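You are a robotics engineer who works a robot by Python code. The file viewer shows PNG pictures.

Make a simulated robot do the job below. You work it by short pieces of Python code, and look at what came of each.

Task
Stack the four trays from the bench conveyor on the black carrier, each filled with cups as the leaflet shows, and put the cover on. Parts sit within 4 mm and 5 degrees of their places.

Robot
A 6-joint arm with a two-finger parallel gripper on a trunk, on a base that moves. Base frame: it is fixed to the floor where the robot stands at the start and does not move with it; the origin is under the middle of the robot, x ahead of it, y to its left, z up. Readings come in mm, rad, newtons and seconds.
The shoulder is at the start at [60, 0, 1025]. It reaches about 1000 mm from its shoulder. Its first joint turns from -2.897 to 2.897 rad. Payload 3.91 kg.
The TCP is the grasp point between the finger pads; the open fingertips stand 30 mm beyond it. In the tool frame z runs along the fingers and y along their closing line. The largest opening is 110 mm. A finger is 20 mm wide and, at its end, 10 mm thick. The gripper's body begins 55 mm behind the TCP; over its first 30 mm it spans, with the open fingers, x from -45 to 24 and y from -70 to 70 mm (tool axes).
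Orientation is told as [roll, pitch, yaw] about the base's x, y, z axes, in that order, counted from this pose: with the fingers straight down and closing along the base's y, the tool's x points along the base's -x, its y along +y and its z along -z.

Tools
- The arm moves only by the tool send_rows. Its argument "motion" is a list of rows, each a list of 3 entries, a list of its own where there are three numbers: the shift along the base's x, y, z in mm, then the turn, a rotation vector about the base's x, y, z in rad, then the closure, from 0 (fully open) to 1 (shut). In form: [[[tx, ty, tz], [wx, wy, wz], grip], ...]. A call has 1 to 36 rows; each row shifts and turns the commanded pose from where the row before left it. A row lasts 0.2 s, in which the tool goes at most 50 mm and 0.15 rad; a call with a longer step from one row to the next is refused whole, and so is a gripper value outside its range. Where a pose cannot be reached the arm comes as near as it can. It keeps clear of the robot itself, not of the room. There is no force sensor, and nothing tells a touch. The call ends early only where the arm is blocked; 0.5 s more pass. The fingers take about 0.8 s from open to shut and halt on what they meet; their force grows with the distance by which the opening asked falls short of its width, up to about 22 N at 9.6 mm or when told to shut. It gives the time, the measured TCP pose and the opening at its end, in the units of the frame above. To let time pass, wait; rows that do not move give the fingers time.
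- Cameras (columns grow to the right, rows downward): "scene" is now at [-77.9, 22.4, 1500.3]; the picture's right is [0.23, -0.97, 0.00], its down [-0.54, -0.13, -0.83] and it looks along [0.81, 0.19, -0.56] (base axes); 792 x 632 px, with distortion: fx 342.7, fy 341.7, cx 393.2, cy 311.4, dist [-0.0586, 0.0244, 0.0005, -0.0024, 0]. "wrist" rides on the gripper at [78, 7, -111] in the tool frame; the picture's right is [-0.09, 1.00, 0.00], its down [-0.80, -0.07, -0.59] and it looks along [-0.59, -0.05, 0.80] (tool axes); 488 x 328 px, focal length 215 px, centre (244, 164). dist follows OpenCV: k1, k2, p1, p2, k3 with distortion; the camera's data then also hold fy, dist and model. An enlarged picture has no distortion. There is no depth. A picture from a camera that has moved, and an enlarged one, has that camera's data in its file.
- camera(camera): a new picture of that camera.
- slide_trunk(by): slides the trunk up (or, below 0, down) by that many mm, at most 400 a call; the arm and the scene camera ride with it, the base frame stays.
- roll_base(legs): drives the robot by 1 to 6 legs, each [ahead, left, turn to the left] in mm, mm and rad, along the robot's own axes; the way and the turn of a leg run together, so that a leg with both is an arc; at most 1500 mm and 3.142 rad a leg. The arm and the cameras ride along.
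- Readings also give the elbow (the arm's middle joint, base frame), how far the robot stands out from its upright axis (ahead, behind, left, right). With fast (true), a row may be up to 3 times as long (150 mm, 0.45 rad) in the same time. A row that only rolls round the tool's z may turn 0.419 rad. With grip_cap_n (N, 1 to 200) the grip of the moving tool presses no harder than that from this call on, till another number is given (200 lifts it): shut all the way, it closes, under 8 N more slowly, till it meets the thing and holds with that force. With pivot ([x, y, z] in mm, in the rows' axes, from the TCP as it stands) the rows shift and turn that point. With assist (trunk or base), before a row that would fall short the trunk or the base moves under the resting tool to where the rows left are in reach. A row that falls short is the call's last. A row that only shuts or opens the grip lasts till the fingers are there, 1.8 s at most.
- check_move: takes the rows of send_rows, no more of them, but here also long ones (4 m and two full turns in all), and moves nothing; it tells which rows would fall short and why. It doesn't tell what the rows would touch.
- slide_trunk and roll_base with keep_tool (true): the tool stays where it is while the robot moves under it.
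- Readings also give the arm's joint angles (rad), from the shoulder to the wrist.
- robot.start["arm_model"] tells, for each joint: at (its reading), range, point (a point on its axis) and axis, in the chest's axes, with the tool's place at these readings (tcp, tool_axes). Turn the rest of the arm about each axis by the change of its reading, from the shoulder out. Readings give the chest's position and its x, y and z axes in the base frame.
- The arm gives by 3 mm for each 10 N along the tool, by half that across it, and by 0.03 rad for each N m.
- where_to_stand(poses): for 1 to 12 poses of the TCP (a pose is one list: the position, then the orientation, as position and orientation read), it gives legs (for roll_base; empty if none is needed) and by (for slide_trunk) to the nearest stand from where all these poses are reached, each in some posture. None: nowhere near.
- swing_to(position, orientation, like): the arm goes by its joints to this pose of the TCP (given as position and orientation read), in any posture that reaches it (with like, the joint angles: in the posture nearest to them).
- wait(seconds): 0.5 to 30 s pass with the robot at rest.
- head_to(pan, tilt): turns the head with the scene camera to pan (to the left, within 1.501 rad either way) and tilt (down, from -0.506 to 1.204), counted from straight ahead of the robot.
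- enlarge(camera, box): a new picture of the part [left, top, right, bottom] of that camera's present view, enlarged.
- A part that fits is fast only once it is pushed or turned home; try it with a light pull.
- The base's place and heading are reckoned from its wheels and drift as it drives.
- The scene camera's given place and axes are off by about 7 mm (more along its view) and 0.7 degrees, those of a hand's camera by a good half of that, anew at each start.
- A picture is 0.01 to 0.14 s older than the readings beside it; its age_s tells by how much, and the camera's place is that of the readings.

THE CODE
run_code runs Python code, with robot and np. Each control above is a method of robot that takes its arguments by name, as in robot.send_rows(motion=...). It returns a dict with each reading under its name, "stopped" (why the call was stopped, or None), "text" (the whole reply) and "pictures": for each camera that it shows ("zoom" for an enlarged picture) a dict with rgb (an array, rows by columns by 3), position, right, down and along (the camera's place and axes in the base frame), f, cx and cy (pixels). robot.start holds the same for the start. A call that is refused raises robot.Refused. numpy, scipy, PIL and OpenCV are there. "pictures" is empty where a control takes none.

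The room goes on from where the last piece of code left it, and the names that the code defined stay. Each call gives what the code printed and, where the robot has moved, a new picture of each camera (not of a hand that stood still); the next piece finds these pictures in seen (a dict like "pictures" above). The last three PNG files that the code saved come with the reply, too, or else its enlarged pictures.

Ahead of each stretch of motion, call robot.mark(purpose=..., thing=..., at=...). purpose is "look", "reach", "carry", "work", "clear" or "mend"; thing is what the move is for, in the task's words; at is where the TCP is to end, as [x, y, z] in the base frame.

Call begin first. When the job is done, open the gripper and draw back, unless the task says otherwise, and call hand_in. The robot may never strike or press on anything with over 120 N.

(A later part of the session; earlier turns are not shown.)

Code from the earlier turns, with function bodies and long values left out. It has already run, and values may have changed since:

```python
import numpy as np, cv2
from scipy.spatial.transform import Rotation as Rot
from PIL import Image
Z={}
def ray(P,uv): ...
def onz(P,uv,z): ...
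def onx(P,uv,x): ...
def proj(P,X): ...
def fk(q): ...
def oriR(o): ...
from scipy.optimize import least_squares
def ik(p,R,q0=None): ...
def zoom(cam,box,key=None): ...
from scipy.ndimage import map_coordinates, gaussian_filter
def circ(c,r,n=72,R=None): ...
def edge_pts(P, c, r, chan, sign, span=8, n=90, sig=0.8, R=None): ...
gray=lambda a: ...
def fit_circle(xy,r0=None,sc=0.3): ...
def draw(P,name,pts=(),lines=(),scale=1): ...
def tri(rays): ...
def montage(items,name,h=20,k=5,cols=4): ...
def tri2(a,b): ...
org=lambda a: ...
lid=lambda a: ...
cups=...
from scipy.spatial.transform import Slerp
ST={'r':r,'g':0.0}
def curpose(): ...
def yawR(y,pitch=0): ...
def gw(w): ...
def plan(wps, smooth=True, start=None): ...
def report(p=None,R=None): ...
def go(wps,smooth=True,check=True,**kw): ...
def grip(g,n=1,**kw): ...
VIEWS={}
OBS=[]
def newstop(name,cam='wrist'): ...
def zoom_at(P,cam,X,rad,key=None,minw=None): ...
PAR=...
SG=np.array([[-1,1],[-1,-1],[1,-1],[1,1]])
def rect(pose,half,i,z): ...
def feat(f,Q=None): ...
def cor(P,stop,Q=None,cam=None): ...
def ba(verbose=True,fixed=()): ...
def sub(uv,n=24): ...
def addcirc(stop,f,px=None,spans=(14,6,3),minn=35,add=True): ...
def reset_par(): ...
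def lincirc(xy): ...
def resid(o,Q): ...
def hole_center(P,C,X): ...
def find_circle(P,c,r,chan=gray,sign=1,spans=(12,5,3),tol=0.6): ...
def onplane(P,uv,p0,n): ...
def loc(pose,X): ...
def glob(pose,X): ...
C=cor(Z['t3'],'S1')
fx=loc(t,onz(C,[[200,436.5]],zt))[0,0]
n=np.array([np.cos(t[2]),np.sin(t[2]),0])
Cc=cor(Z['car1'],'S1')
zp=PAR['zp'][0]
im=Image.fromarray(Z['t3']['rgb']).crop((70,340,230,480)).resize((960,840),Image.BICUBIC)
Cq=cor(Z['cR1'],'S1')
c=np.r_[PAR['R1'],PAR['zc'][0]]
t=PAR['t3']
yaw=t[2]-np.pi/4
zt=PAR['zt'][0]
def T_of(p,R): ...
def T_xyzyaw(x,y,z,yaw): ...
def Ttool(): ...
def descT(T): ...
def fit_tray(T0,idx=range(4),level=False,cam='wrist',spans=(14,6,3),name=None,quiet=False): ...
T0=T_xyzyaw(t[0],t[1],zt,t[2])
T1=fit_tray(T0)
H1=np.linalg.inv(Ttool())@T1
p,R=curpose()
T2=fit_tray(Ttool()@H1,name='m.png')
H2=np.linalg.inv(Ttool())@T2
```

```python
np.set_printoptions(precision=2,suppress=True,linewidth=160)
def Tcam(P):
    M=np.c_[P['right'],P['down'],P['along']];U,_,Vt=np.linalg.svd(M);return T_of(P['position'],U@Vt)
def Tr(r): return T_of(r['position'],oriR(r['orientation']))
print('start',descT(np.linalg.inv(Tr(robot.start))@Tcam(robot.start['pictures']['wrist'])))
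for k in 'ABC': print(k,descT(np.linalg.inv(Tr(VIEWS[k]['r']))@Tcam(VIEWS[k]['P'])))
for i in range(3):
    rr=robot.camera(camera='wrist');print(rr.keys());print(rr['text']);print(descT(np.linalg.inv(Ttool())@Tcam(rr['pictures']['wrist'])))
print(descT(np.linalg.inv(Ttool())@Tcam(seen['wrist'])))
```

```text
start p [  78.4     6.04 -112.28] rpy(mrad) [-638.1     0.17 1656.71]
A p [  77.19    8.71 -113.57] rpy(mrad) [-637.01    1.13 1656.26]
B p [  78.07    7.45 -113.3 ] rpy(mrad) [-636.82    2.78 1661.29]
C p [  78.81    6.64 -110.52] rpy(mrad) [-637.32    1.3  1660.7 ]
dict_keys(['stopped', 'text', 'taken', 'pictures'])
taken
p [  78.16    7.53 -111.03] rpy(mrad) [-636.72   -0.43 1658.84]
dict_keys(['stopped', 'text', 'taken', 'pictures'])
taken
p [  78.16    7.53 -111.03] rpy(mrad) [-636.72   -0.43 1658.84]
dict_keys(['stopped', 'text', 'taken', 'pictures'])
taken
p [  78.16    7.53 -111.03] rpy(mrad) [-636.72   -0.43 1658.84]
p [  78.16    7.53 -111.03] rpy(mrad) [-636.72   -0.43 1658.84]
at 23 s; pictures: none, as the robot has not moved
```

```python
MS=[np.linalg.inv(Tr(robot.start))@Tcam(robot.start['pictures']['wrist'])]+[np.linalg.inv(Tr(VIEWS[k]['r']))@Tcam(VIEWS[k]['P']) for k in 'ABC']+[np.linalg.inv(Ttool())@Tcam(seen['wrist'])]
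def Tmean(L): return T_of(np.mean([T[:3,3] for T in L],0),Rot.from_matrix([T[:3,:3] for T in L]).mean().as_matrix())
MOUNT=Tmean(MS);MOUNT[:3,3]=(MOUNT[:3,3]*5+np.array([78,7,-111.])*3)/8;print(descT(MOUNT))
def tool_est(r,P): return Tmean([Tr(r),Tcam(P)@np.linalg.inv(MOUNT)])
def setpose(P,T):
    C=dict(P);C.update(position=T[:3,3],right=T[:3,0],down=T[:3,1],along=T[:3,2]);return C
def cor(P,stop,Q=None,cam=None,Tt=None):
    Q=Q or PAR;cam=cam or VIEWS[stop]['cam'];d=Q[cam]
    if cam=='wrist':
        if Tt is None:
            if stop is None: Tt=tool_est(ST['r'],P)
            else:
                V=VIEWS[stop]
                if 'Tt' not in V: V['Tt']=tool_est(V['r'],V['P'])
                Tt=V['Tt']
        T=Tt@MOUNT
    else: T=Tcam(P)
    M=T[:3,:3];e=Q.get('v'+str(stop),np.zeros(6))
    o=T[:3,3]+M@d[:3]+e[:3]
    M=Rot.from_rotvec(e[3:]*1e-3).as_matrix()@M@Rot.from_rotvec(d[3:]*1e-3).as_matrix()
    return setpose(P,T_of(o,M))
def resid(o,Q):
    stop,P,f,uv=o
    if f[0]=='fing':
        F=Q['fing'];X=np.array([f[1]*F[0],f[2]*(VIEWS[stop]['r']['grip_width']/2+F[1]),F[2]])
        C=cor(P,None,Q,'wrist',np.eye(4))
        return (proj(C,X)-uv)*np.linalg.norm(X-C['position'])/C['f']/0.3
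    C=cor(P,stop,Q);X,r_=feat(f,Q)
    if np.ndim(uv)==1: return (proj(C,X)-uv)*((X-C['position'])@C['along'])/C['f']/0.25
    c,rr=lincirc(onz(C,uv,X[2])[:,:2])
    return np.r_[(c-X[:2])/0.15,(rr-r_)/0.2]
import inspect
def ba(verbose=True,fixed=()):
    for s in {o[0] for o in OBS}: PAR.setdefault('v'+s,np.zeros(6))
    used={'wrist','scene','zt','zc','zp','dzpin','sp','rp','rc','pp','car','fing'}|{'v'+o[0] for o in OBS}|{o[2][1] for o in OBS if isinstance(o[2][1],str)}
    keys=[k for k in PAR if k in used and k not in fixed];sl={};n=0
    for k in keys: sl[k]=slice(n,n+len(PAR[k]));n+=len(PAR[k])
    def unpack(x):
        Q=dict(PAR)
        for k in keys:Q[k]=x[sl[k]]
        return Q
    def prior(Q):
        pr=[Q['wrist']/[4,4,4,7,7,7],Q['scene']/[8,8,20,12,12,12],(Q['fing']-[10,0,30])/[1,.4,.7],(Q['sp']-88)/0.05,(Q['pp']-[170,198])/0.2]
        pr+=[Q[k]/(np.array([.55,.55,.55,1.1,1.1,1.1])*(1 if VIEWS[k[1:]]['cam']=='wrist' else 1.4)) for k in keys if k[0]=='v']
        return np.concatenate(pr)
    def deps(o):
        f=o[2];d=[VIEWS[o[0]]['cam'],'v'+o[0]]
        d+={'pocket':['sp','zt','rp'],'tpin':['pp','zt','dzpin'],'cpin':['car','pp','zp'],'cup':['zc','rc'],'fing':['fing'],'pt':[],'spocket':['sp','rp'],'spin':['pp','dzpin']}[f[0]]
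        if isinstance(f[1],str): d.append(f[1])
        return [k for k in d if k in sl]
    def fj(x):
        Q=unpack(x);rows=[];fs=[]
        for o in OBS:
            r0=resid(o,Q);J=np.zeros((len(r0),n));fs.append(r0)
            for k in deps(o):
                for i in range(len(Q[k])):
                    Q2=dict(Q);v=Q[k].copy();v[i]+=1e-5;Q2[k]=v;J[:,sl[k].start+i]=(resid(o,Q2)-r0)/1e-5
            rows.append(J)
        r0=prior(Q);J=np.zeros((len(r0),n))
        for i in range(n):
            y=x.copy();y[i]+=1e-5;J[:,i]=(prior(unpack(y))-r0)/1e-5
        return np.concatenate(fs+[r0]),np.vstack(rows+[J]),len(r0)
    x=np.concatenate([PAR[k] for k in keys])
    for it in range(5):
        f,J,npr=fj(x);wt=np.ones(len(f));m=len(f)-npr
        if it>=1: wt[:m]=1/np.sqrt(1+(f[:m]/2.5)**2)
        J=J*wt[:,None];dx=np.linalg.lstsq(J,-f*wt,rcond=None)[0];x=x+dx
        if it>=1 and np.abs(dx).max()<0.03:break
    PAR.update({k:v.copy() for k,v in unpack(x).items()})
    sd=np.sqrt(np.diag(np.linalg.pinv(J.T@J)))
    if verbose:
        for k in keys:
            if verbose==2 or k[0] not in 'LRv': print(k,np.round(PAR[k],4 if len(PAR[k])in(3,4) else 2).tolist(),'+-',np.round(sd[sl[k]],3).tolist())
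    bad=[(o[0],o[2],round(float(np.linalg.norm(resid(o,PAR))),1)) for o in OBS if np.linalg.norm(resid(o,PAR))>3]
    print('n',len(OBS),'bad',bad)
ba(2)
def Test():
    P=robot.camera(camera='wrist')['pictures']['wrist'];return tool_est(ST['r'],P)
Tt=Test();T2=fit_tray(Tt@H2);H2=np.linalg.inv(Tt)@T2;print('in hand',descT(H2))
```

```text
p [  78.08    7.17 -111.71] rpy(mrad) [-637.19    0.99 1658.76]
wrist [-1.76, -1.82, -5.58, -2.73, -5.61, 8.28] +- [0.299, 0.498, 1.349, 1.243, 1.548, 1.645]
scene [-0.06, 2.08, 20.0, -8.77, -3.59, -1.88] +- [1.333, 1.054, 1.475, 1.379, 1.76, 1.852]
zt [921.48] +- [1.326]
zc [881.49] +- [1.338]
zp [883.2] +- [1.35]
dzpin [29.57] +- [0.122]
sp [87.99, 88.0] +- [0.045, 0.044]
rp [25.31] +- [0.041]
rc [26.53] +- [0.042]
pp [170.11, 198.08] +- [0.145, 0.14]
car [728.6178, 295.6494, 0.0609] +- [0.71, 0.511, 0.002]
fing [9.4877, 0.0385, 30.0753] +- [0.174, 0.361, 0.689]
t1 [932.8823, 674.7941, 0.0605] +- [1.221, 0.605, 0.002]
t2 [947.6719, 431.284, 0.0603] +- [0.831, 0.565, 0.002]
t3 [966.7421, 190.3581, 0.0812] +- [0.608, 0.574, 0.002]
t4 [977.0898, -55.8814, 0.0606] +- [0.742, 0.638, 0.002]
R1 [713.59, 69.74] +- [0.663, 0.559]
R3 [697.47, -125.36] +- [0.855, 0.666]
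R4 [700.87, -199.82] +- [0.961, 0.711]
R5 [803.6, 69.13] +- [0.666, 0.522]
R6 [794.49, -10.04] +- [0.727, 0.551]
R8 [801.95, -179.89] +- [0.941, 0.651]
L1 [673.82, 480.89] +- [0.908, 0.58]
L2 [668.44, 559.79] +- [1.03, 0.615]
L3 [640.82, 656.88] +- [1.197, 0.698]
L5 [781.3, 488.11] +- [0.922, 0.516]
L6 [757.19, 574.02] +- [1.05, 0.552]
L8 [764.66, 757.25] +- [1.365, 0.644]
vA [0.02, -0.4, -0.16, -0.13, 0.33, -0.48] +- [0.417, 0.466, 0.386, 0.83, 0.947, 0.747]
vS1 [0.12, -0.08, 0.01, 0.04, 0.21, 0.1] +- [0.626, 0.611, 0.597, 1.112, 1.207, 1.104]
vSA [-0.11, 0.08, -0.04, -0.03, -0.06, -0.04] +- [0.627, 0.612, 0.598, 1.113, 1.21, 1.104]
vB [0.05, 0.02, 0.09, -0.3, -0.19, -0.05] +- [0.386, 0.377, 0.375, 0.836, 0.943, 0.767]
vC [-0.08, 0.38, 0.09, 0.31, -0.17, 0.04] +- [0.378, 0.392, 0.38, 1.022, 1.023, 0.915]
n 76 bad []
tray p [965.79 189.91 967.55] rpy(mrad) [ 7.25 -2.13 78.69] n 195 / 221 sd 0.044
in hand p [-1.35 -0.09 22.69] rpy(mrad) [-3139.72     1.42  2356.84]
at 23 s; pictures: 122_zoom.png, 123_zoom.png, 124_zoom.png
```

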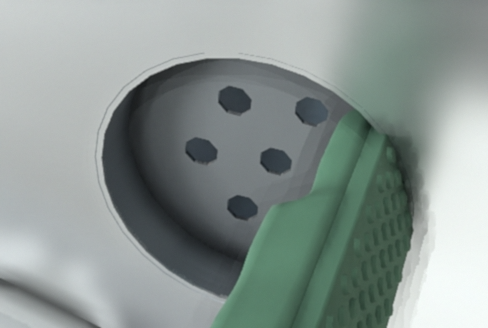

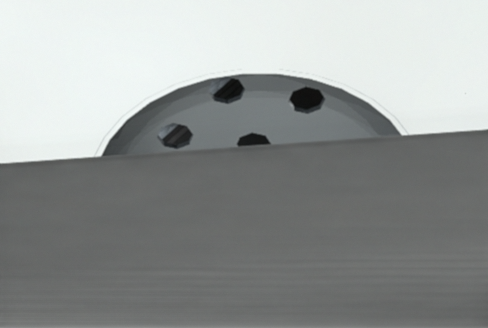

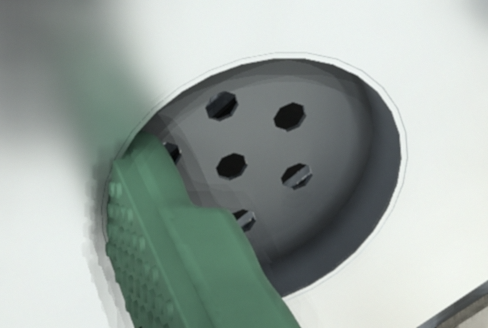

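```python
GONE={'t3'}
def tool_for(Tobj,H): T=Tobj@np.linalg.inv(H);return T[:3,3],T[:3,:3]
car=PAR['car'].copy();ZCAR=PAR['zp'][0]-6.5
pp_,Rp=tool_for(T_xyzyaw(car[0],car[1],ZCAR+14+15,car[2]),H2)
p,R=curpose()
go([(p+[-50,5,25],R,1,30),([pp_[0]+15,pp_[1]-6,1000],Rp,1,40),([pp_[0],pp_[1],970],Rp,1,25),(pp_,Rp,1,15)])
```

```text
t 26.4 pos [727.7 295.7 928. ] ori [-0.009, -0.001, -0.726] grip 73.0 err [ 0.01 -0.95 -0.39] mm [-5.45  3.92 -2.17] mrad
at 26 s; pictures: scene, wrist
```

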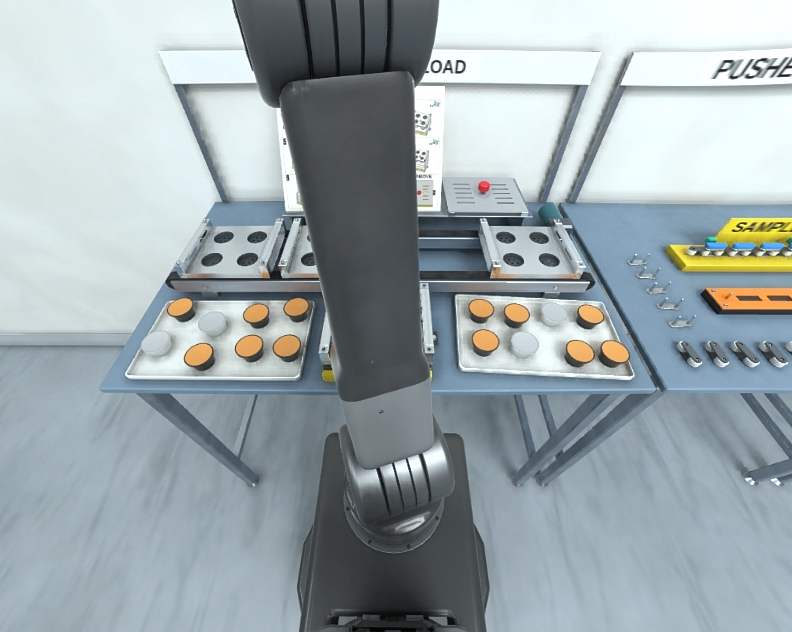

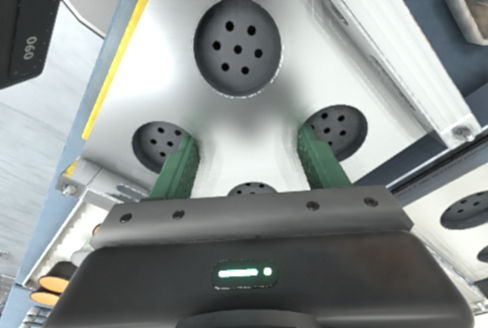

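```python
Tt=Test();Tw=fit_tray(Tt@H2);H3=np.linalg.inv(Tt)@Tw;print('in hand',descT(H3));print('carrier',car)
SD=newstop('SD','scene')
for k in ['L1','L5','R1','R5']: addcirc('SD',('cup',k))
def solve_view(stop):
    O=[o for o in OBS if o[0]==stop];k='v'+stop
    sg=np.array([.55,.55,.55,1.1,1.1,1.1])*(1 if VIEWS[stop]['cam']=='wrist' else 1.4)
    def f(x):
        Q=dict(PAR);Q[k]=x;return np.concatenate([resid(o,Q) for o in O]+[x/sg])
    s=least_squares(f,np.zeros(6),loss='soft_l1',f_scale=2,x_scale=1,diff_step=None);PAR[k]=s.x;print('view',stop,s.x,'cost',round(s.cost,1),len(O))
solve_view('SD')
def tray_pins(T): return np.array([np.r_[SG[i]*PAR['pp']/2,PAR['dzpin'][0]] for i in range(4)])@T[:3,:3].T+T[:3,3]
TP=tray_pins(Tw);C=cor(SD,'SD')
pzs=[zoom_at(C,'scene',TP[i]-[0,0,20],30) for i in range(3)]
items=[(P,proj(cor(P,'SD'),TP[i])) for i,P in enumerate(pzs)]+[(P,proj(cor(P,'SD'),feat(('cpin',i))[0])) for i,P in enumerate(pzs)]
montage(items,'m.png',h=30,k=5,cols=3)
Image.fromarray(np.hstack([pzs[0]['rgb'][150:480,230:560],pzs[1]['rgb'][150:480,230:560]])).resize((1320,660),Image.BICUBIC).save('a.png')
```

```text
tray p [728.51 294.88 905.38] rpy(mrad) [-5.94  4.48 58.51] n 202 / 224 sd 0.045
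in hand p [-1.35 -0.09 22.68] rpy(mrad) [-3140.31     1.54  2357.08]
carrier [728.62 295.65   0.06]
SD ('cup', 'L1') d [ 0.11 -0.03] r 26.49 sd 0.03 n 90 
SD ('cup', 'L5') d [ 0.09 -0.06] r 26.51 sd 0.04 n 90 
SD ('cup', 'R1') d [ 0.04 -0.01] r 26.49 sd 0.03 n 90 
SD ('cup', 'R5') d [ 0.12 -0.02] r 26.50 sd 0.04 n 90 
view SD [-0.07 -0.05  0.08  0.06  0.09  0.07] cost 0.1 4
at 26 s; pictures: m.png, a.png
```

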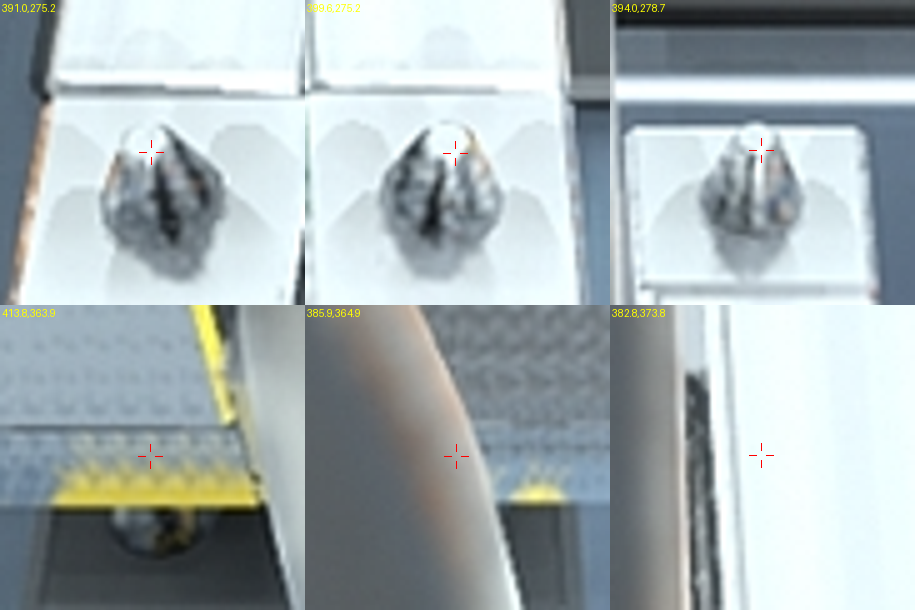

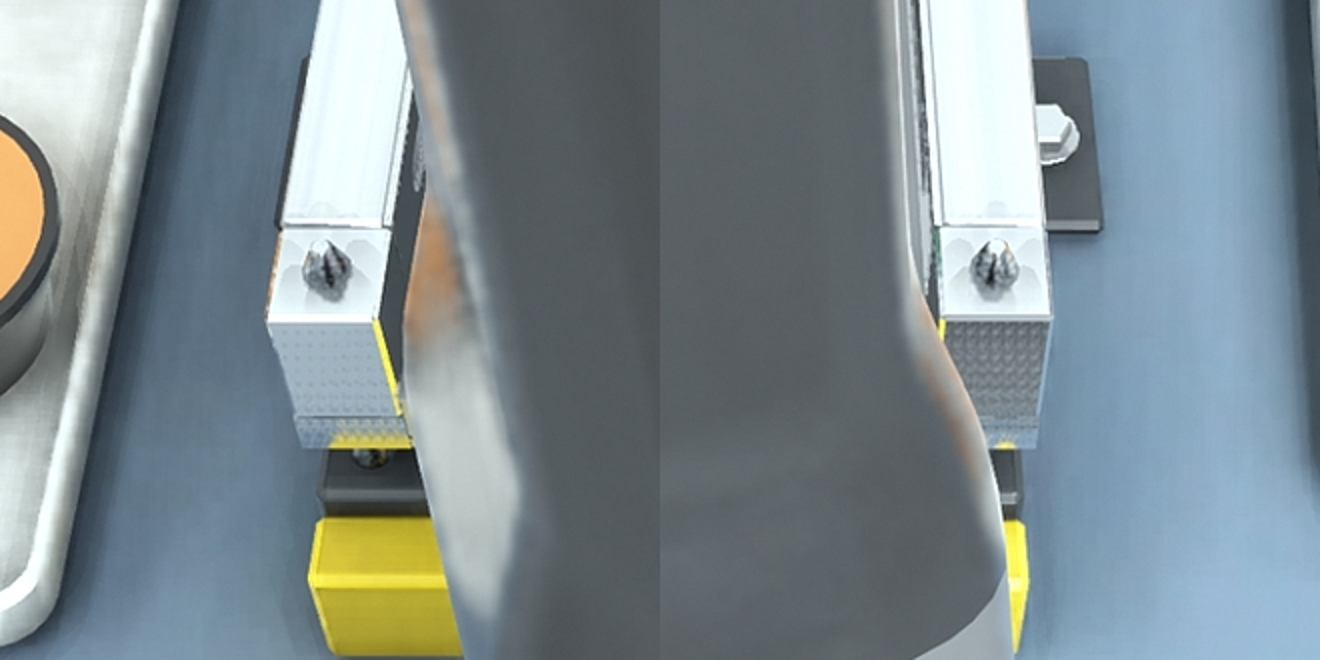

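```python
def move_obj(Tnow,Tgoal,v=6,Tt=None):
    # moves the held thing from its measured pose to the goal by one relative move
    p,R=curpose();D=Tgoal@np.linalg.inv(Tnow)
    return go([(D[:3,:3]@p+D[:3,3],D[:3,:3]@R,None,v)])
Tn=Tw.copy();Tn[:3,3]+=[0.3,0.3,0.3]
move_obj(Tn,T_xyzyaw(car[0],car[1],ZCAR+13.5-1.5,car[2]),6)
Tt=Test();Tw=fit_tray(Tt@H3);H4=np.linalg.inv(Tt)@Tw;print('in hand',descT(H4))
SE=newstop('SE','scene');C=cor(SE,'SE');TP=tray_pins(T_xyzyaw(car[0],car[1],ZCAR+13.5,car[2]))
pzs=[zoom_at(C,'scene',TP[i]-[0,0,20],30) for i in range(3)]
montage([(P,proj(cor(P,'SE'),TP[i])) for i,P in enumerate(pzs)],'m.png',h=30,k=5,cols=3)
Image.fromarray(np.hstack([pzs[0]['rgb'][150:480,230:560],pzs[1]['rgb'][150:480,230:560]])).resize((1320,660),Image.BICUBIC).save('a.png')
```

```text
t 27.6 pos [725.7 297.3 914. ] ori [-0.002, -0.002, -0.721] grip 73.0 err [-1.72  1.27  2.98] mm [-1.62 -1.28  2.61] mrad
tray p [726.65 296.19 891.56] rpy(mrad) [ 0.47  1.21 62.6 ] n 200 / 225 sd 0.044
in hand p [-1.38 -0.1  22.65] rpy(mrad) [-3138.6     -0.32  2357.61]
at 28 s; pictures: scene, wrist, m.png, a.png
```

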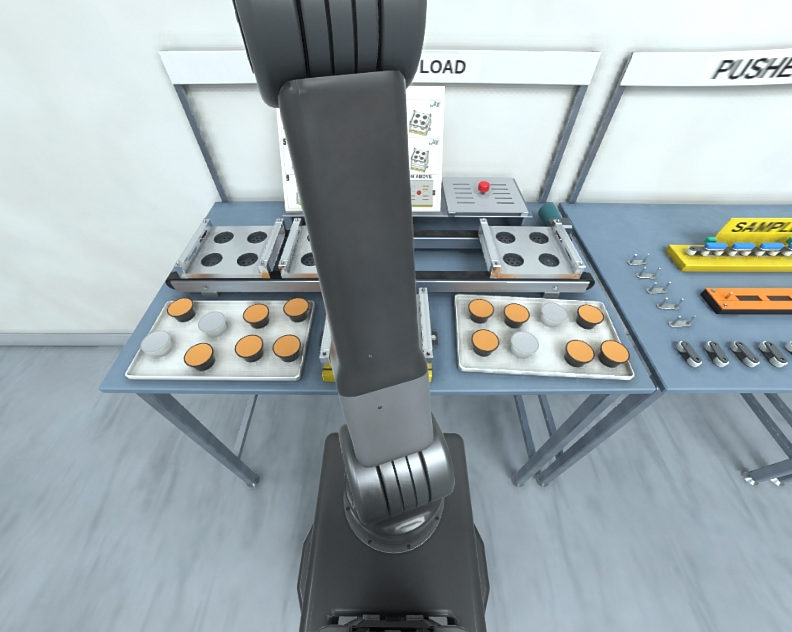

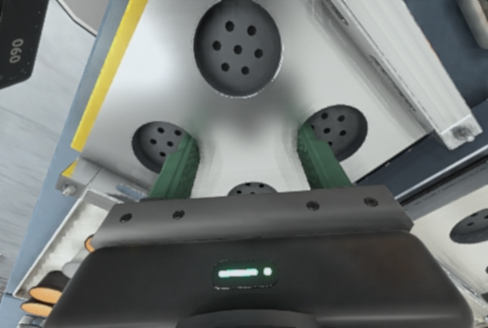

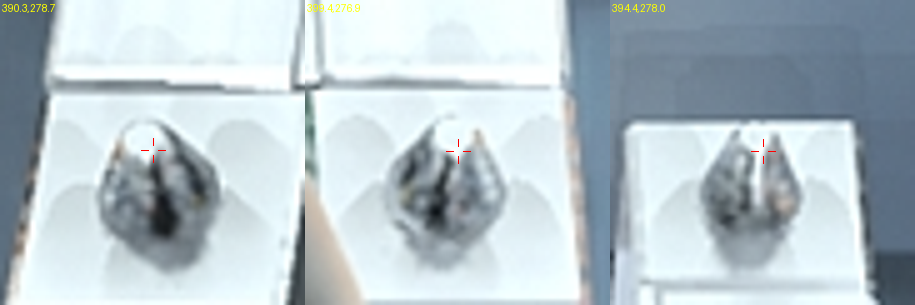

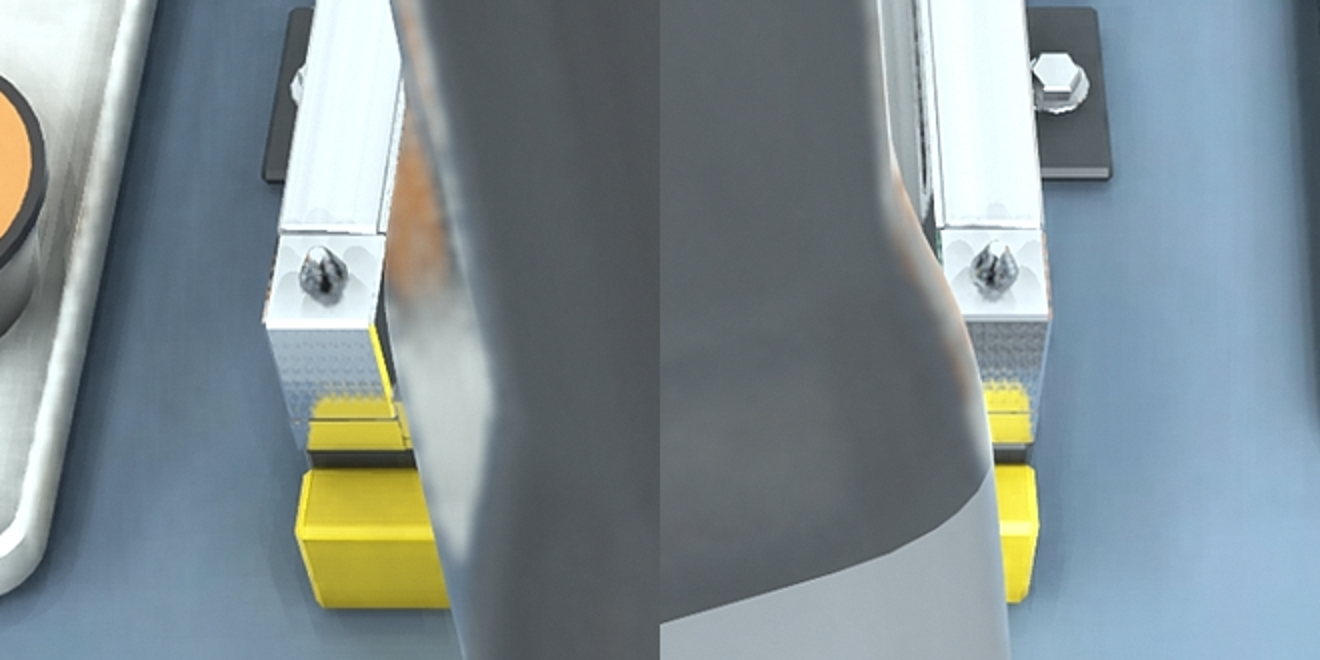

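```python
zc=PAR['zc'][0]
def fit_clear(C,c0,spans=(14,6,3)):
    # lid edge of a clear cup: the lid is bluer than the rim round it
    c=np.array(c0,float);ch=lambda a:gaussian_filter(a[...,2]-a[...,1],1.2)
    for sp in spans:
        uv,st=edge_pts(C,c,PAR['rc'][0],ch,-1,sp,n=120)
        x,res=fit_circle(onz(C,uv,c[2])[:,:2],PAR['rc'][0],0.4);c[:2]=x[:2]
    return c,uv,(np.abs(res)<0.6).sum()
def fit_rim(C,c0,spans=(6,3),sign=1):
    # far half of the outer rim against the brighter pan
    c=np.array(c0,float)
    for sp in spans:
        uv,st=edge_pts(C,c,29,gray,sign,sp,n=120);xy=onz(C,uv,c[2])[:,:2]
        d=c[:2]-C['position'][:2];d/=np.linalg.norm(d);k=((xy-c[:2])@d)>3
        x,res=fit_circle(xy[k],29,0.3);c[:2]=x[:2]
    return c,uv[k],(np.abs(res)<0.5).sum()
ims=[]
for k,key,stop,px in [('R2','cR1','S1',(524,391)),('R7','cR2','S1',(166,200)),('L7','L7','SA',(402,322)),('L4','L4','SA',(392,339))]:
    C=cor(Z[key],stop);c0=onz(C,px,zc);c1,uv,n=fit_clear(C,c0,(6,3));c2,uv2,n2=fit_rim(C,c0)
    print(k,c0,c1,n,c2,n2);PAR[k]=c2[:2].copy()
    draw(Z[key],'/tmp/t.png',lines=[proj(C,circ(c2,29)),proj(C,circ(c2,26.5))],scale=2)
    ims.append(np.array(Image.open('/tmp/t.png'))[2*px[1]-170:2*px[1]+190,2*px[0]-220:2*px[0]+220])
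Image.fromarray(np.vstack([np.hstack(ims[:2]),np.hstack(ims[2:])])).save('m.png')
ALL=[k for k in cups];KIND={k:cups[k][4] for k in cups}
def clearance(k,yaw,left,w=74):
    c=PAR[k];ey=np.array([-np.sin(yaw),np.cos(yaw)]);ex=np.array([np.cos(yaw),np.sin(yaw)]);m=99
    for o in left:
        if o==k: continue
        d=PAR[o]-c;a,b=abs(d@ex),abs(d@ey)
        m=min(m,np.hypot(max(a-10,0),max(b-(w/2+10),w/2-b,0))-29)
    return m
for k in ALL: print(k,PAR[k],[round(clearance(k,y,ALL)) for y in(-1.2,-0.95,-0.72,-0.5)])
```

```text
R2 [713.01 -13.82 881.49] [713.12 -13.32 881.49] 113 [713.08 -13.22 881.49] 38
R7 [803.21 -97.5  881.49] [802.41 -96.84 881.49] 82 [802.35 -96.84 881.49] 42
L7 [725.93 664.74 881.49] [727.   665.42 881.49] 81 [726.76 665.35 881.49] 56
L4 [665.89 764.6  881.49] [666.98 765.19 881.49] 92 [667.24 766.71 881.49] 34
R1 [713.59  69.74] [14, 21, 18, 10]
R2 [713.08 -13.22] [5, 12, 18, 10]
R3 [ 697.47 -125.36] [32, 24, 13, 4]
R4 [ 700.87 -199.82] [26, 24, 13, 4]
R5 [803.6   69.13] [14, 21, 11, 4]
R6 [794.49 -10.04] [5, 12, 11, 4]
R7 [802.35 -96.84] [32, 28, 18, 10]
R8 [ 801.95 -179.89] [26, 28, 18, 10]
L1 [673.82 480.89] [31, 28, 18, 9]
L2 [668.44 559.79] [13, 16, 18, 9]
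L3 [640.82 656.88] [10, 14, 23, 32]
L4 [667.24 766.71] [24, 32, 39, 36]
L5 [781.3  488.11] [31, 36, 36, 26]
L6 [757.19 574.02] [13, 16, 23, 26]
L7 [726.76 665.35] [10, 14, 23, 23]
L8 [764.66 757.25] [24, 28, 23, 23]
at 28 s; pictures: t.png, m.png
```

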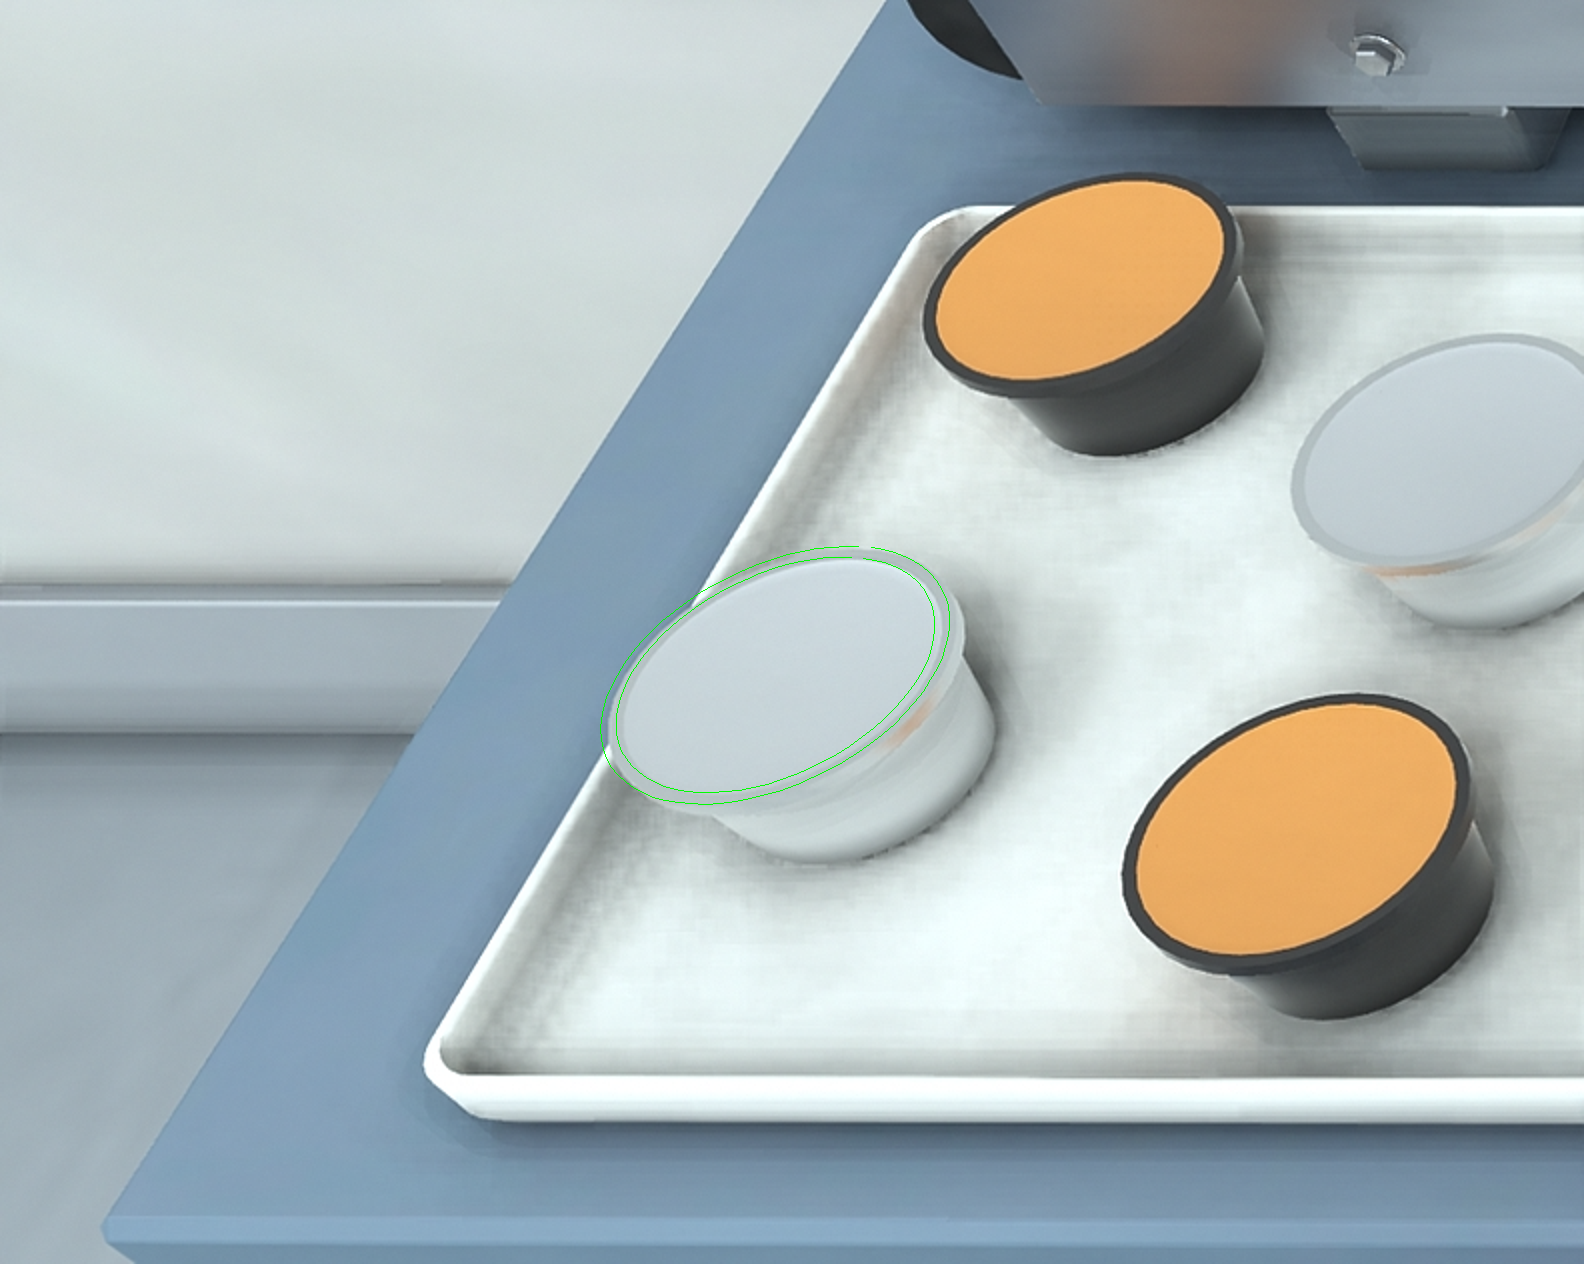

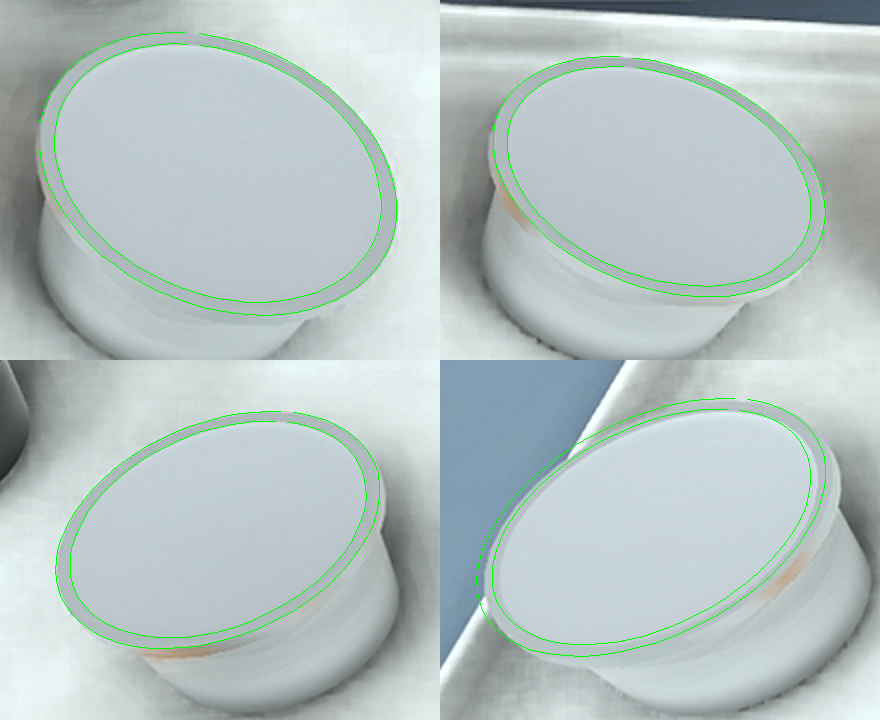

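```python
PAR['L4']=np.array([666.98,765.19])
ST['C']=T_of([727.1,296.2,911.0],ST['tR']);LOG=[]
def plan2(wps,vmax=45,v0=4,v1=3,acc=11,rad=45):
    # wps: (pos, R or yaw, grip or None); corners are rounded, speed ramps up and down
    P=[ST['C'][:3,3]];Rs=[ST['C'][:3,:3]];G=[ST['g']]
    for q,Q,g in wps:
        P.append(np.array(q,float));Rs.append(yawR(Q) if np.isscalar(Q) else Q);G.append(G[-1] if g is None else g)
    P=np.array(P);n=len(P);L=np.maximum(np.linalg.norm(np.diff(P,axis=0),axis=1),1e-6)
    rr=[0]+[min(rad,L[i-1]*(0.5),L[i]*(0.5)) for i in range(1,n-1)]+[0]
    X=[];U=[]
    for i in range(n-1):
        a,b=rr[i]/L[i],1-rr[i+1]/L[i]
        for u in np.linspace(a,b,40): X.append(P[i]+(P[i+1]-P[i])*u);U.append(i+u)
        if i<n-2:
            A=P[i]+(P[i+1]-P[i])*b;c=rr[i+1]/L[i+1];B=P[i+1]+(P[i+2]-P[i+1])*c
            for s in np.linspace(0,1,22)[1:-1]:
                X.append((1-s)**2*A+2*s*(1-s)*P[i+1]+s*s*B);U.append((1-s)**2*(i+b)+2*s*(1-s)*(i+1)+s*s*(i+1+c))
    X=np.array(X);U=np.array(U);sl=Slerp(np.arange(n),Rot.from_matrix(Rs))
    RR=sl(np.clip(U,0,n-1));dang=(RR[1:]*RR[:-1].inv()).magnitude()
    ds=np.linalg.norm(np.diff(X,axis=0),axis=1);S=np.r_[0,np.cumsum(ds)];Sm=(S[1:]+S[:-1])/2
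    v=np.minimum(vmax,np.minimum(np.sqrt(v0**2+2*acc*Sm),np.sqrt(v1**2+2*acc*0.55*(S[-1]-Sm))))
    tt=np.r_[0,np.cumsum(np.maximum(ds/v,dang/0.13)+1e-9)];m=int(max(1,np.ceil(tt[-1])));ts=np.linspace(0,tt[-1],m+1)
    Xs=np.c_[[np.interp(ts,tt,X[:,j]) for j in range(3)]].T;Us=np.clip(np.interp(ts,tt,U),0,n-1);Q=sl(Us);Gs=np.interp(Us,np.arange(n),G)
    W=(Q[1:]*Q[:-1].inv()).as_rotvec()
    rows=[[[float(x) for x in Xs[i+1]-Xs[i]],[float(x) for x in W[i]],float(np.clip(Gs[i+1],0,1))] for i in range(m)]
    return rows,T_of(P[-1],Rs[-1]),Xs
def mv(wps,contact=False,pre=(),alpha=0.25,**kw):
    rows,Tg,Xs=plan2(wps,**kw);rows=list(pre)+rows
    assert len(rows)<=36,len(rows)
    t=robot.check_move(motion=rows)['text'];assert 'every row is in reach' in t,t
    ST['r']=robot.send_rows(motion=rows);ST['g']=rows[-1][2];ST['C']=Tg
    assert not ST['r']['stopped'],ST['r']['text']
    Te=Test();e=Te[:3,3]-Tg[:3,3];w=Rot.from_matrix(Te[:3,:3]@Tg[:3,:3].T).as_rotvec()
    MS.append(np.linalg.inv(Ttool())@Tcam(robot.camera(camera='wrist')['pictures']['wrist']))
    LOG.append((Tg[:3,3],e,w,contact))
    print('t %.1f rows %d at %s err %s mm %s mrad grip %.1f'%(ST['r']['t'],len(rows),Te[:3,3],e,w*1e3,ST['r']['grip_width']))
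    if not contact: ST['C']=T_of(Tg[:3,3]+alpha*e,Rot.from_rotvec(alpha*w).as_matrix()@Tg[:3,:3])
    return Te
CY=-0.82;OPEN=gw(74);HOLD=gw(51);DG=19.
robot.mark(purpose="clear",thing="first tray",at=[727,296,985])
grip(gw(92))
robot.mark(purpose="reach",thing="clear cup for tray 1",at=[float(PAR['L7'][0]),float(PAR['L7'][1]),zc+DG])
p=ST['C'][:3,3];R=ST['C'][:3,:3];c=PAR['L7']
mv([(p+[0,0,40],R,None),([p[0],p[1]+20,990],R,OPEN),([c[0],c[1]-15,975],CY,OPEN),([c[0],c[1],zc+45],CY,OPEN)])
```

```text
t 28.3 pos [725.2 296.8 913.9] ori [0.0, 0.0, -0.723] grip 92.2
t 32.4 rows 16 at [726.99 666.22 927.49] err [0.23 0.87 1.01] mm [ 0.58 -3.15  8.71] mrad grip 74.7
at 32 s; pictures: scene, wrist
```

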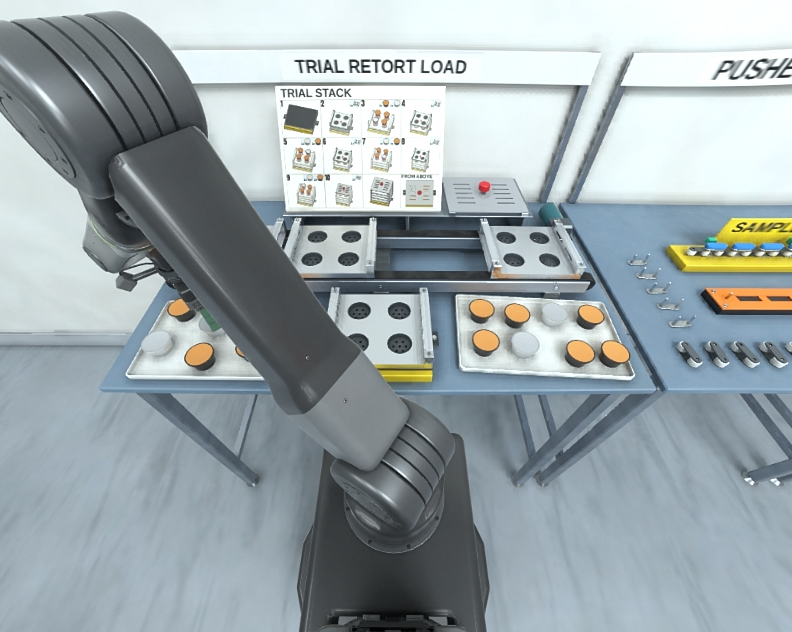

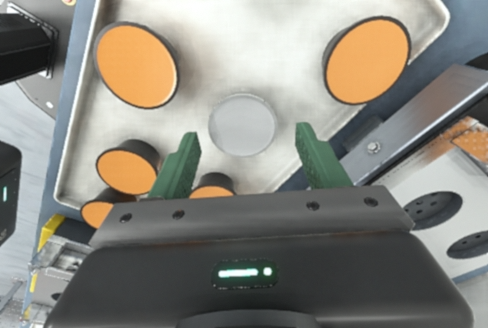

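```python
PAR['s1']=np.array([728.8,296.,891.5,0.061])
newstop('SF','scene')
for i in (1,2,3): addcirc('SF',('spocket','s1',i),spans=(8,4,3))
for k in ['R1','R5','R4']: addcirc('SF',('cup',k))
for i in (1,2): addcirc('SF',('pocket','t2',i),spans=(8,4,3))
newstop('F')
for k in ['L3','L8','L2']: addcirc('F',('cup',k),spans=(12,5,3))
ba()
C=cor(VIEWS['F']['P'],'F');c=np.r_[PAR['L7'],PAR['zc'][0]]
P=zoom_at(C,'wrist',c,36);Cz=cor(P,'F');c1,uv,n=fit_clear(Cz,c);print(c,c1,n)
draw(P,'m.png',pts=uv,lines=[proj(Cz,circ(c1,29))],scale=2)
C=cor(VIEWS['SF']['P'],'SF');P=zoom('scene',[314,280,446,385]);Image.fromarray(P['rgb']).save('a.png')
```

```text
SF ('spocket', 's1', 1) d [-0.03  0.29] r 25.35 sd 0.04 n 90 
SF ('spocket', 's1', 2) d [0.04 0.33] r 25.34 sd 0.05 n 90 
SF ('spocket', 's1', 3) d [-0.09  0.36] r 25.34 sd 0.04 n 90 
SF ('cup', 'R1') d [0.09 0.07] r 26.49 sd 0.03 n 90 
SF ('cup', 'R5') d [0.13 0.02] r 26.50 sd 0.04 n 90 
SF ('cup', 'R4') d [ 0.11 -0.  ] r 26.50 sd 0.04 n 90 
SF ('pocket', 't2', 1) d [0.16 0.05] r 25.32 sd 0.05 n 90 
SF ('pocket', 't2', 2) d [ 0.32 -0.02] r 25.32 sd 0.04 n 90 
F ('cup', 'L3') d [-2.32 -1.9 ] r 26.58 sd 0.04 n 78 
F ('cup', 'L8') d [-1.88 -1.66] r 26.57 sd 0.03 n 90 
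F ('cup', 'L2') d [-1.75 -2.03] r 26.57 sd 0.05 n 81 
wrist [-2.07, -1.76, -6.75, -2.97, -3.76, 6.15] +- [0.258, 0.493, 1.248, 1.178, 1.207, 1.161]
scene [1.63, 1.94, 18.95, -8.72, -5.63, -4.35] +- [1.038, 0.957, 1.319, 1.094, 1.271, 1.215]
zt [922.58] +- [1.237]
zc [882.69] +- [1.234]
zp [884.29] +- [1.264]
dzpin [29.56] +- [0.122]
sp [87.98, 87.99] +- [0.045, 0.043]
rp [25.31] +- [0.038]
rc [26.51] +- [0.037]
pp [170.09, 198.04] +- [0.144, 0.136]
car [727.8679, 295.298, 0.0641] +- [0.593, 0.484, 0.001]
fing [9.5569, 0.3522, 30.107] +- [0.171, 0.334, 0.689]
t1 [930.8322, 674.9316, 0.0637] +- [0.722, 0.53, 0.002]
t2 [946.4203, 431.5736, 0.0634] +- [0.577, 0.496, 0.001]
t3 [966.2727, 190.7898, 0.0842] +- [0.567, 0.507, 0.001]
t4 [977.4302, -55.3584, 0.0637] +- [0.721, 0.575, 0.002]
s1 [727.8988, 295.9285, 892.5606, 0.0653] +- [0.932, 0.514, 1.511, 0.002]
n 91 bad []
[726.76 665.35 882.69] [726.56 662.81 882.69] 118
at 32 s; pictures: m.png, a.png
```

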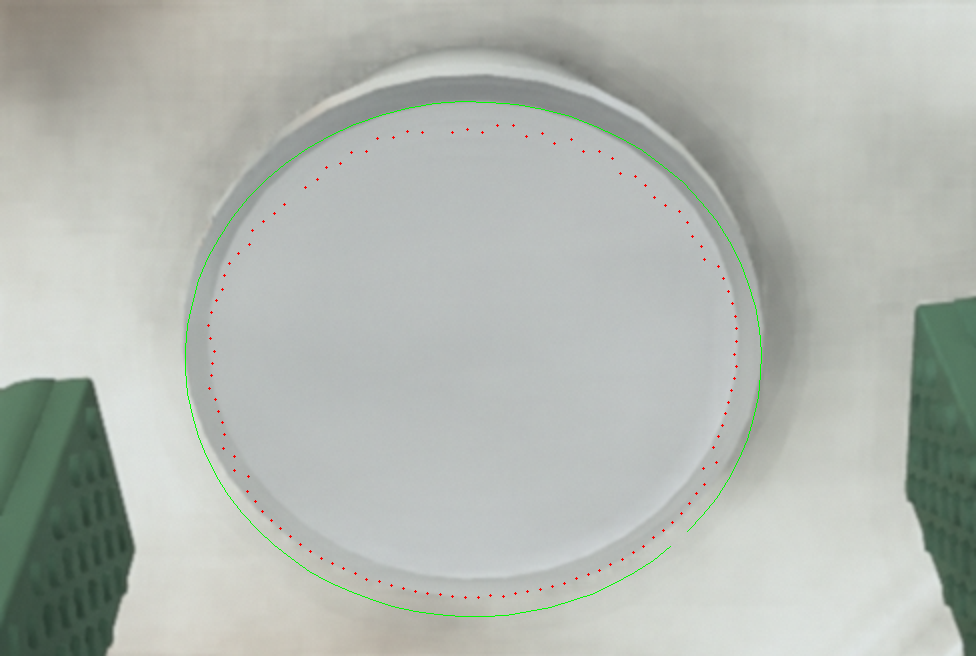

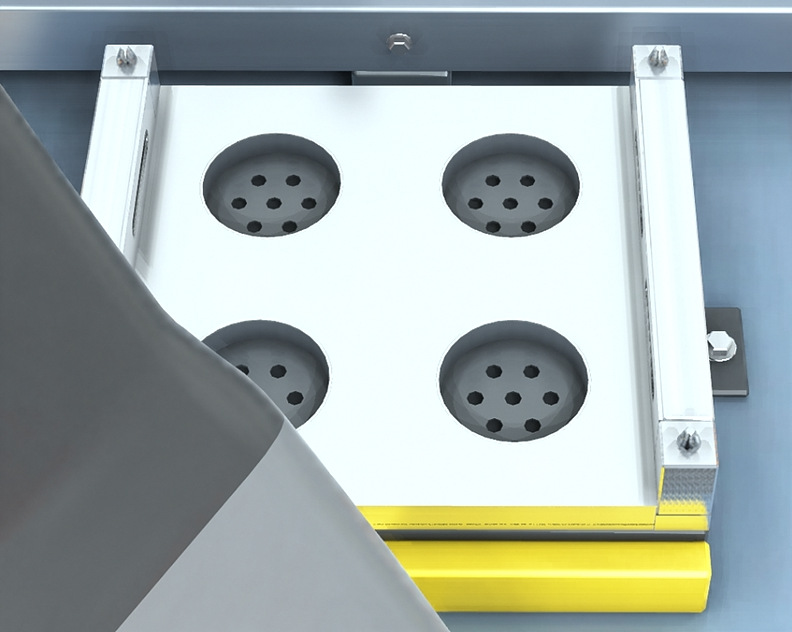

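```python
print({k:np.round(v,2).tolist() for k,v in PAR.items() if k[0]=='v'})
def fit_lid(C,c0,kind,spans=(14,6,3),R=None):
    c=np.array(c0,float);ch,sg=(gray,-1) if kind=='c' else (org,1)
    for sp in spans:
        uv,st=edge_pts(C,c,PAR['rc'][0],ch,sg,sp,n=120)
        rgb=C['rgb'].astype(float);gr=gaussian_filter(rgb[...,1]-rgb[...,0],3)
        k=(st>0.25*np.percentile(st,60))
        if kind=='c': k&=(map_coordinates(gr,[uv[:,1],uv[:,0]],order=1)<14)
        uv=uv[k]
        x,res=fit_circle(onz(C,uv,c[2])[:,:2],PAR['rc'][0],0.3);c[:2]=x[:2]
    ok=np.abs(res)<0.4
    return c,uv[ok],ok.sum()
zc=PAR['zc'][0]
for k,key,stop,px in [('R2','cR1','S1',(524,391)),('R7','cR2','S1',(166,200)),('L7','L7','SA',(402,322)),('L4','L4','SA',(392,339))]:
    C=cor(Z[key],stop);c0=onz(C,px,zc);c1,uv,n=fit_lid(C,c0,'c',(5,3,2));c2,_,n2=fit_rim(C,c1,(3,2))
    print(k,c1,n,c2,n2);PAR[k]=c1[:2].copy();OBS.append((stop,Z[key],('cup',k),sub(uv)))
C=cor(VIEWS['F']['P'],'F');c=np.r_[PAR['L7'],zc]
P=zoom_at(C,'wrist',c,36);Cz=cor(P,'F');c1,uv,n=fit_lid(Cz,c,'c',(10,5,3));print(c,c1,n)
draw(P,'m.png',pts=uv,lines=[proj(Cz,circ(c1,29))],scale=2)
```

```text
{'vA': [-0.26, -0.91, -0.18, -0.45, 0.44, -0.2], 'vS1': [0.13, -0.03, -0.02, 0.01, 0.14, 0.03], 'vSA': [-0.17, 0.12, -0.11, -0.07, -0.24, -0.05], 'vB': [-0.0, -0.0, 0.21, -0.37, 0.04, 0.12], 'vC': [-0.08, 0.39, 0.15, 0.27, -0.14, 0.16], 'vSD': [-0.04, -0.02, 0.04, 0.07, 0.02, 0.04], 'vF': [0.34, 0.53, -0.16, 0.33, -0.29, -0.2], 'vSF': [0.08, -0.08, 0.06, 0.0, 0.22, 0.1]}
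R2 [713.26 -13.6  882.69] 120 [753.96 -48.47 882.69] 2
R7 [802.93 -96.83 882.69] 120 [ 855.08 -110.65  882.69] 2
L7 [724.86 664.84 882.69] 120 [724.71 664.73 882.69] 56
L4 [664.6  764.41 882.69] 120 [664.95 765.8  882.69] 39
[724.86 664.84 882.69] [724.9  664.86 882.69] 120
at 32 s; pictures: m.png
```

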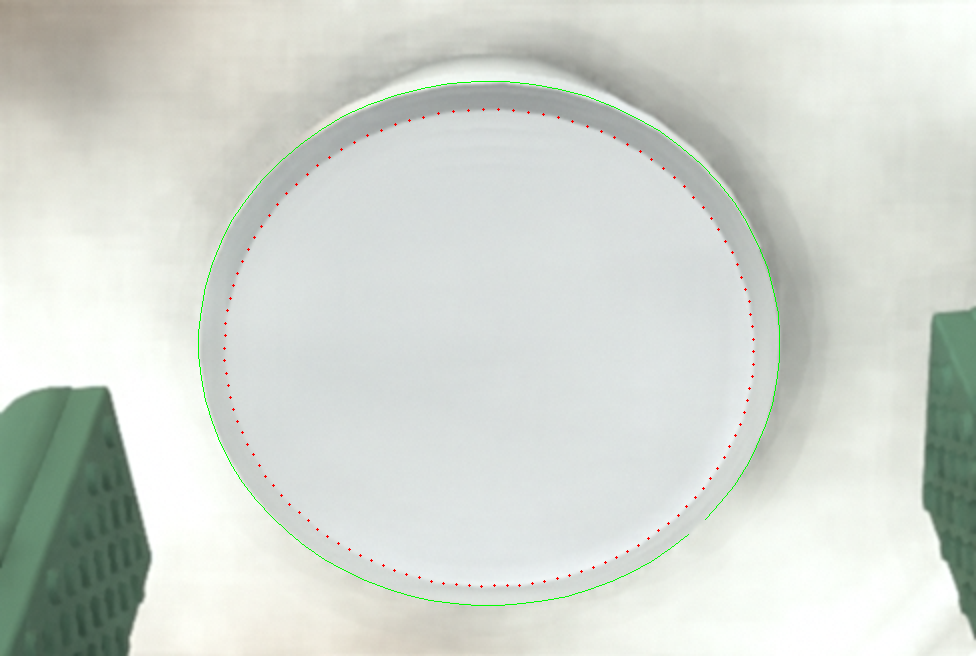

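```python
def fit_cup(c0,kind,n0=(0,0,1),spans=(16,6,3),name=None,stop=None):
    P=robot.camera(camera='wrist')['pictures']['wrist'];C=cor(P,stop,cam='wrist')
    Cz=cor(zoom_at(C,'wrist',np.array(c0),36),stop,cam='wrist');rc=PAR['rc'][0]
    ch,sg=(gray,-1) if kind=='c' else (org,1)
    rgb=Cz['rgb'].astype(float);gr=gaussian_filter(rgb[...,1]-rgb[...,0],2)
    x=np.zeros(5);RZ=Rot.align_vectors([np.array(n0,float)],[[0,0,1]])[0].as_matrix()
    mk=lambda x:(np.array(c0)+x[:3],Rot.from_rotvec([x[3]*1e-2,x[4]*1e-2,0]).as_matrix()@RZ)
    for j,sp in enumerate(spans):
        c,R=mk(x);uv,st=edge_pts(Cz,c,rc,ch,sg,sp,n=120,R=R)
        k=(st>0.25*np.percentile(st,60))
        if kind=='c': k&=(map_coordinates(gr,[uv[:,1],uv[:,0]],order=1)<16)
        uv=uv[k]
        def res(x,pr=True):
            c,R=mk(x);X=onplane(Cz,uv,c,R[:,2]);d=np.linalg.norm(X-c,axis=1)-rc
            return np.r_[d,x[2:]*(0.5 if j==0 else 0.02)] if pr else d
        x=least_squares(res,x,loss='cauchy',f_scale=0.4 if j==0 else 0.12).x
    c,R=mk(x);f=res(x,False);ok=np.abs(f)<0.3
    if name: draw(Cz,name,pts=uv[ok],lines=[proj(Cz,circ(c,29,R=R))])
    return c,R[:,2],int(ok.sum())
def cup_in_hand(kind,h0=None,name=None):
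    Tt=Test();h0=np.array([0,0,DG]) if h0 is None else h0
    c,nrm,n=fit_cup(Tt[:3,:3]@h0+Tt[:3,3],kind,-Tt[:3,2],name=name)
    h=Tt[:3,:3].T@(c-Tt[:3,3]);hn=Tt[:3,:3].T@nrm
    print('cup in hand',h,'normal',hn*[1000,1000,1],'n',n,'world',c);return h,hn,n,c
c=PAR['L7'];mv([([c[0],c[1],zc+DG],CY,OPEN)])
grip(HOLD)
h,hn,n,cw=cup_in_hand('c',name='m.png')
```

```text
t 33.4 rows 3 at [726.41 666.95 901.54] err [ 1.55  2.11 -0.15] mm [-1.83 -2.   -2.73] mrad grip 74.7
t 34.1 pos [725.5 667.  902. ] ori [0.0, -0.003, -0.822] grip 56.1
cup in hand [ 1.96 -0.54 15.08] normal [-12.19  68.78  -1.  ] n 74 world [724.2  667.9  886.71]
at 34 s; pictures: scene, wrist, m.png
```

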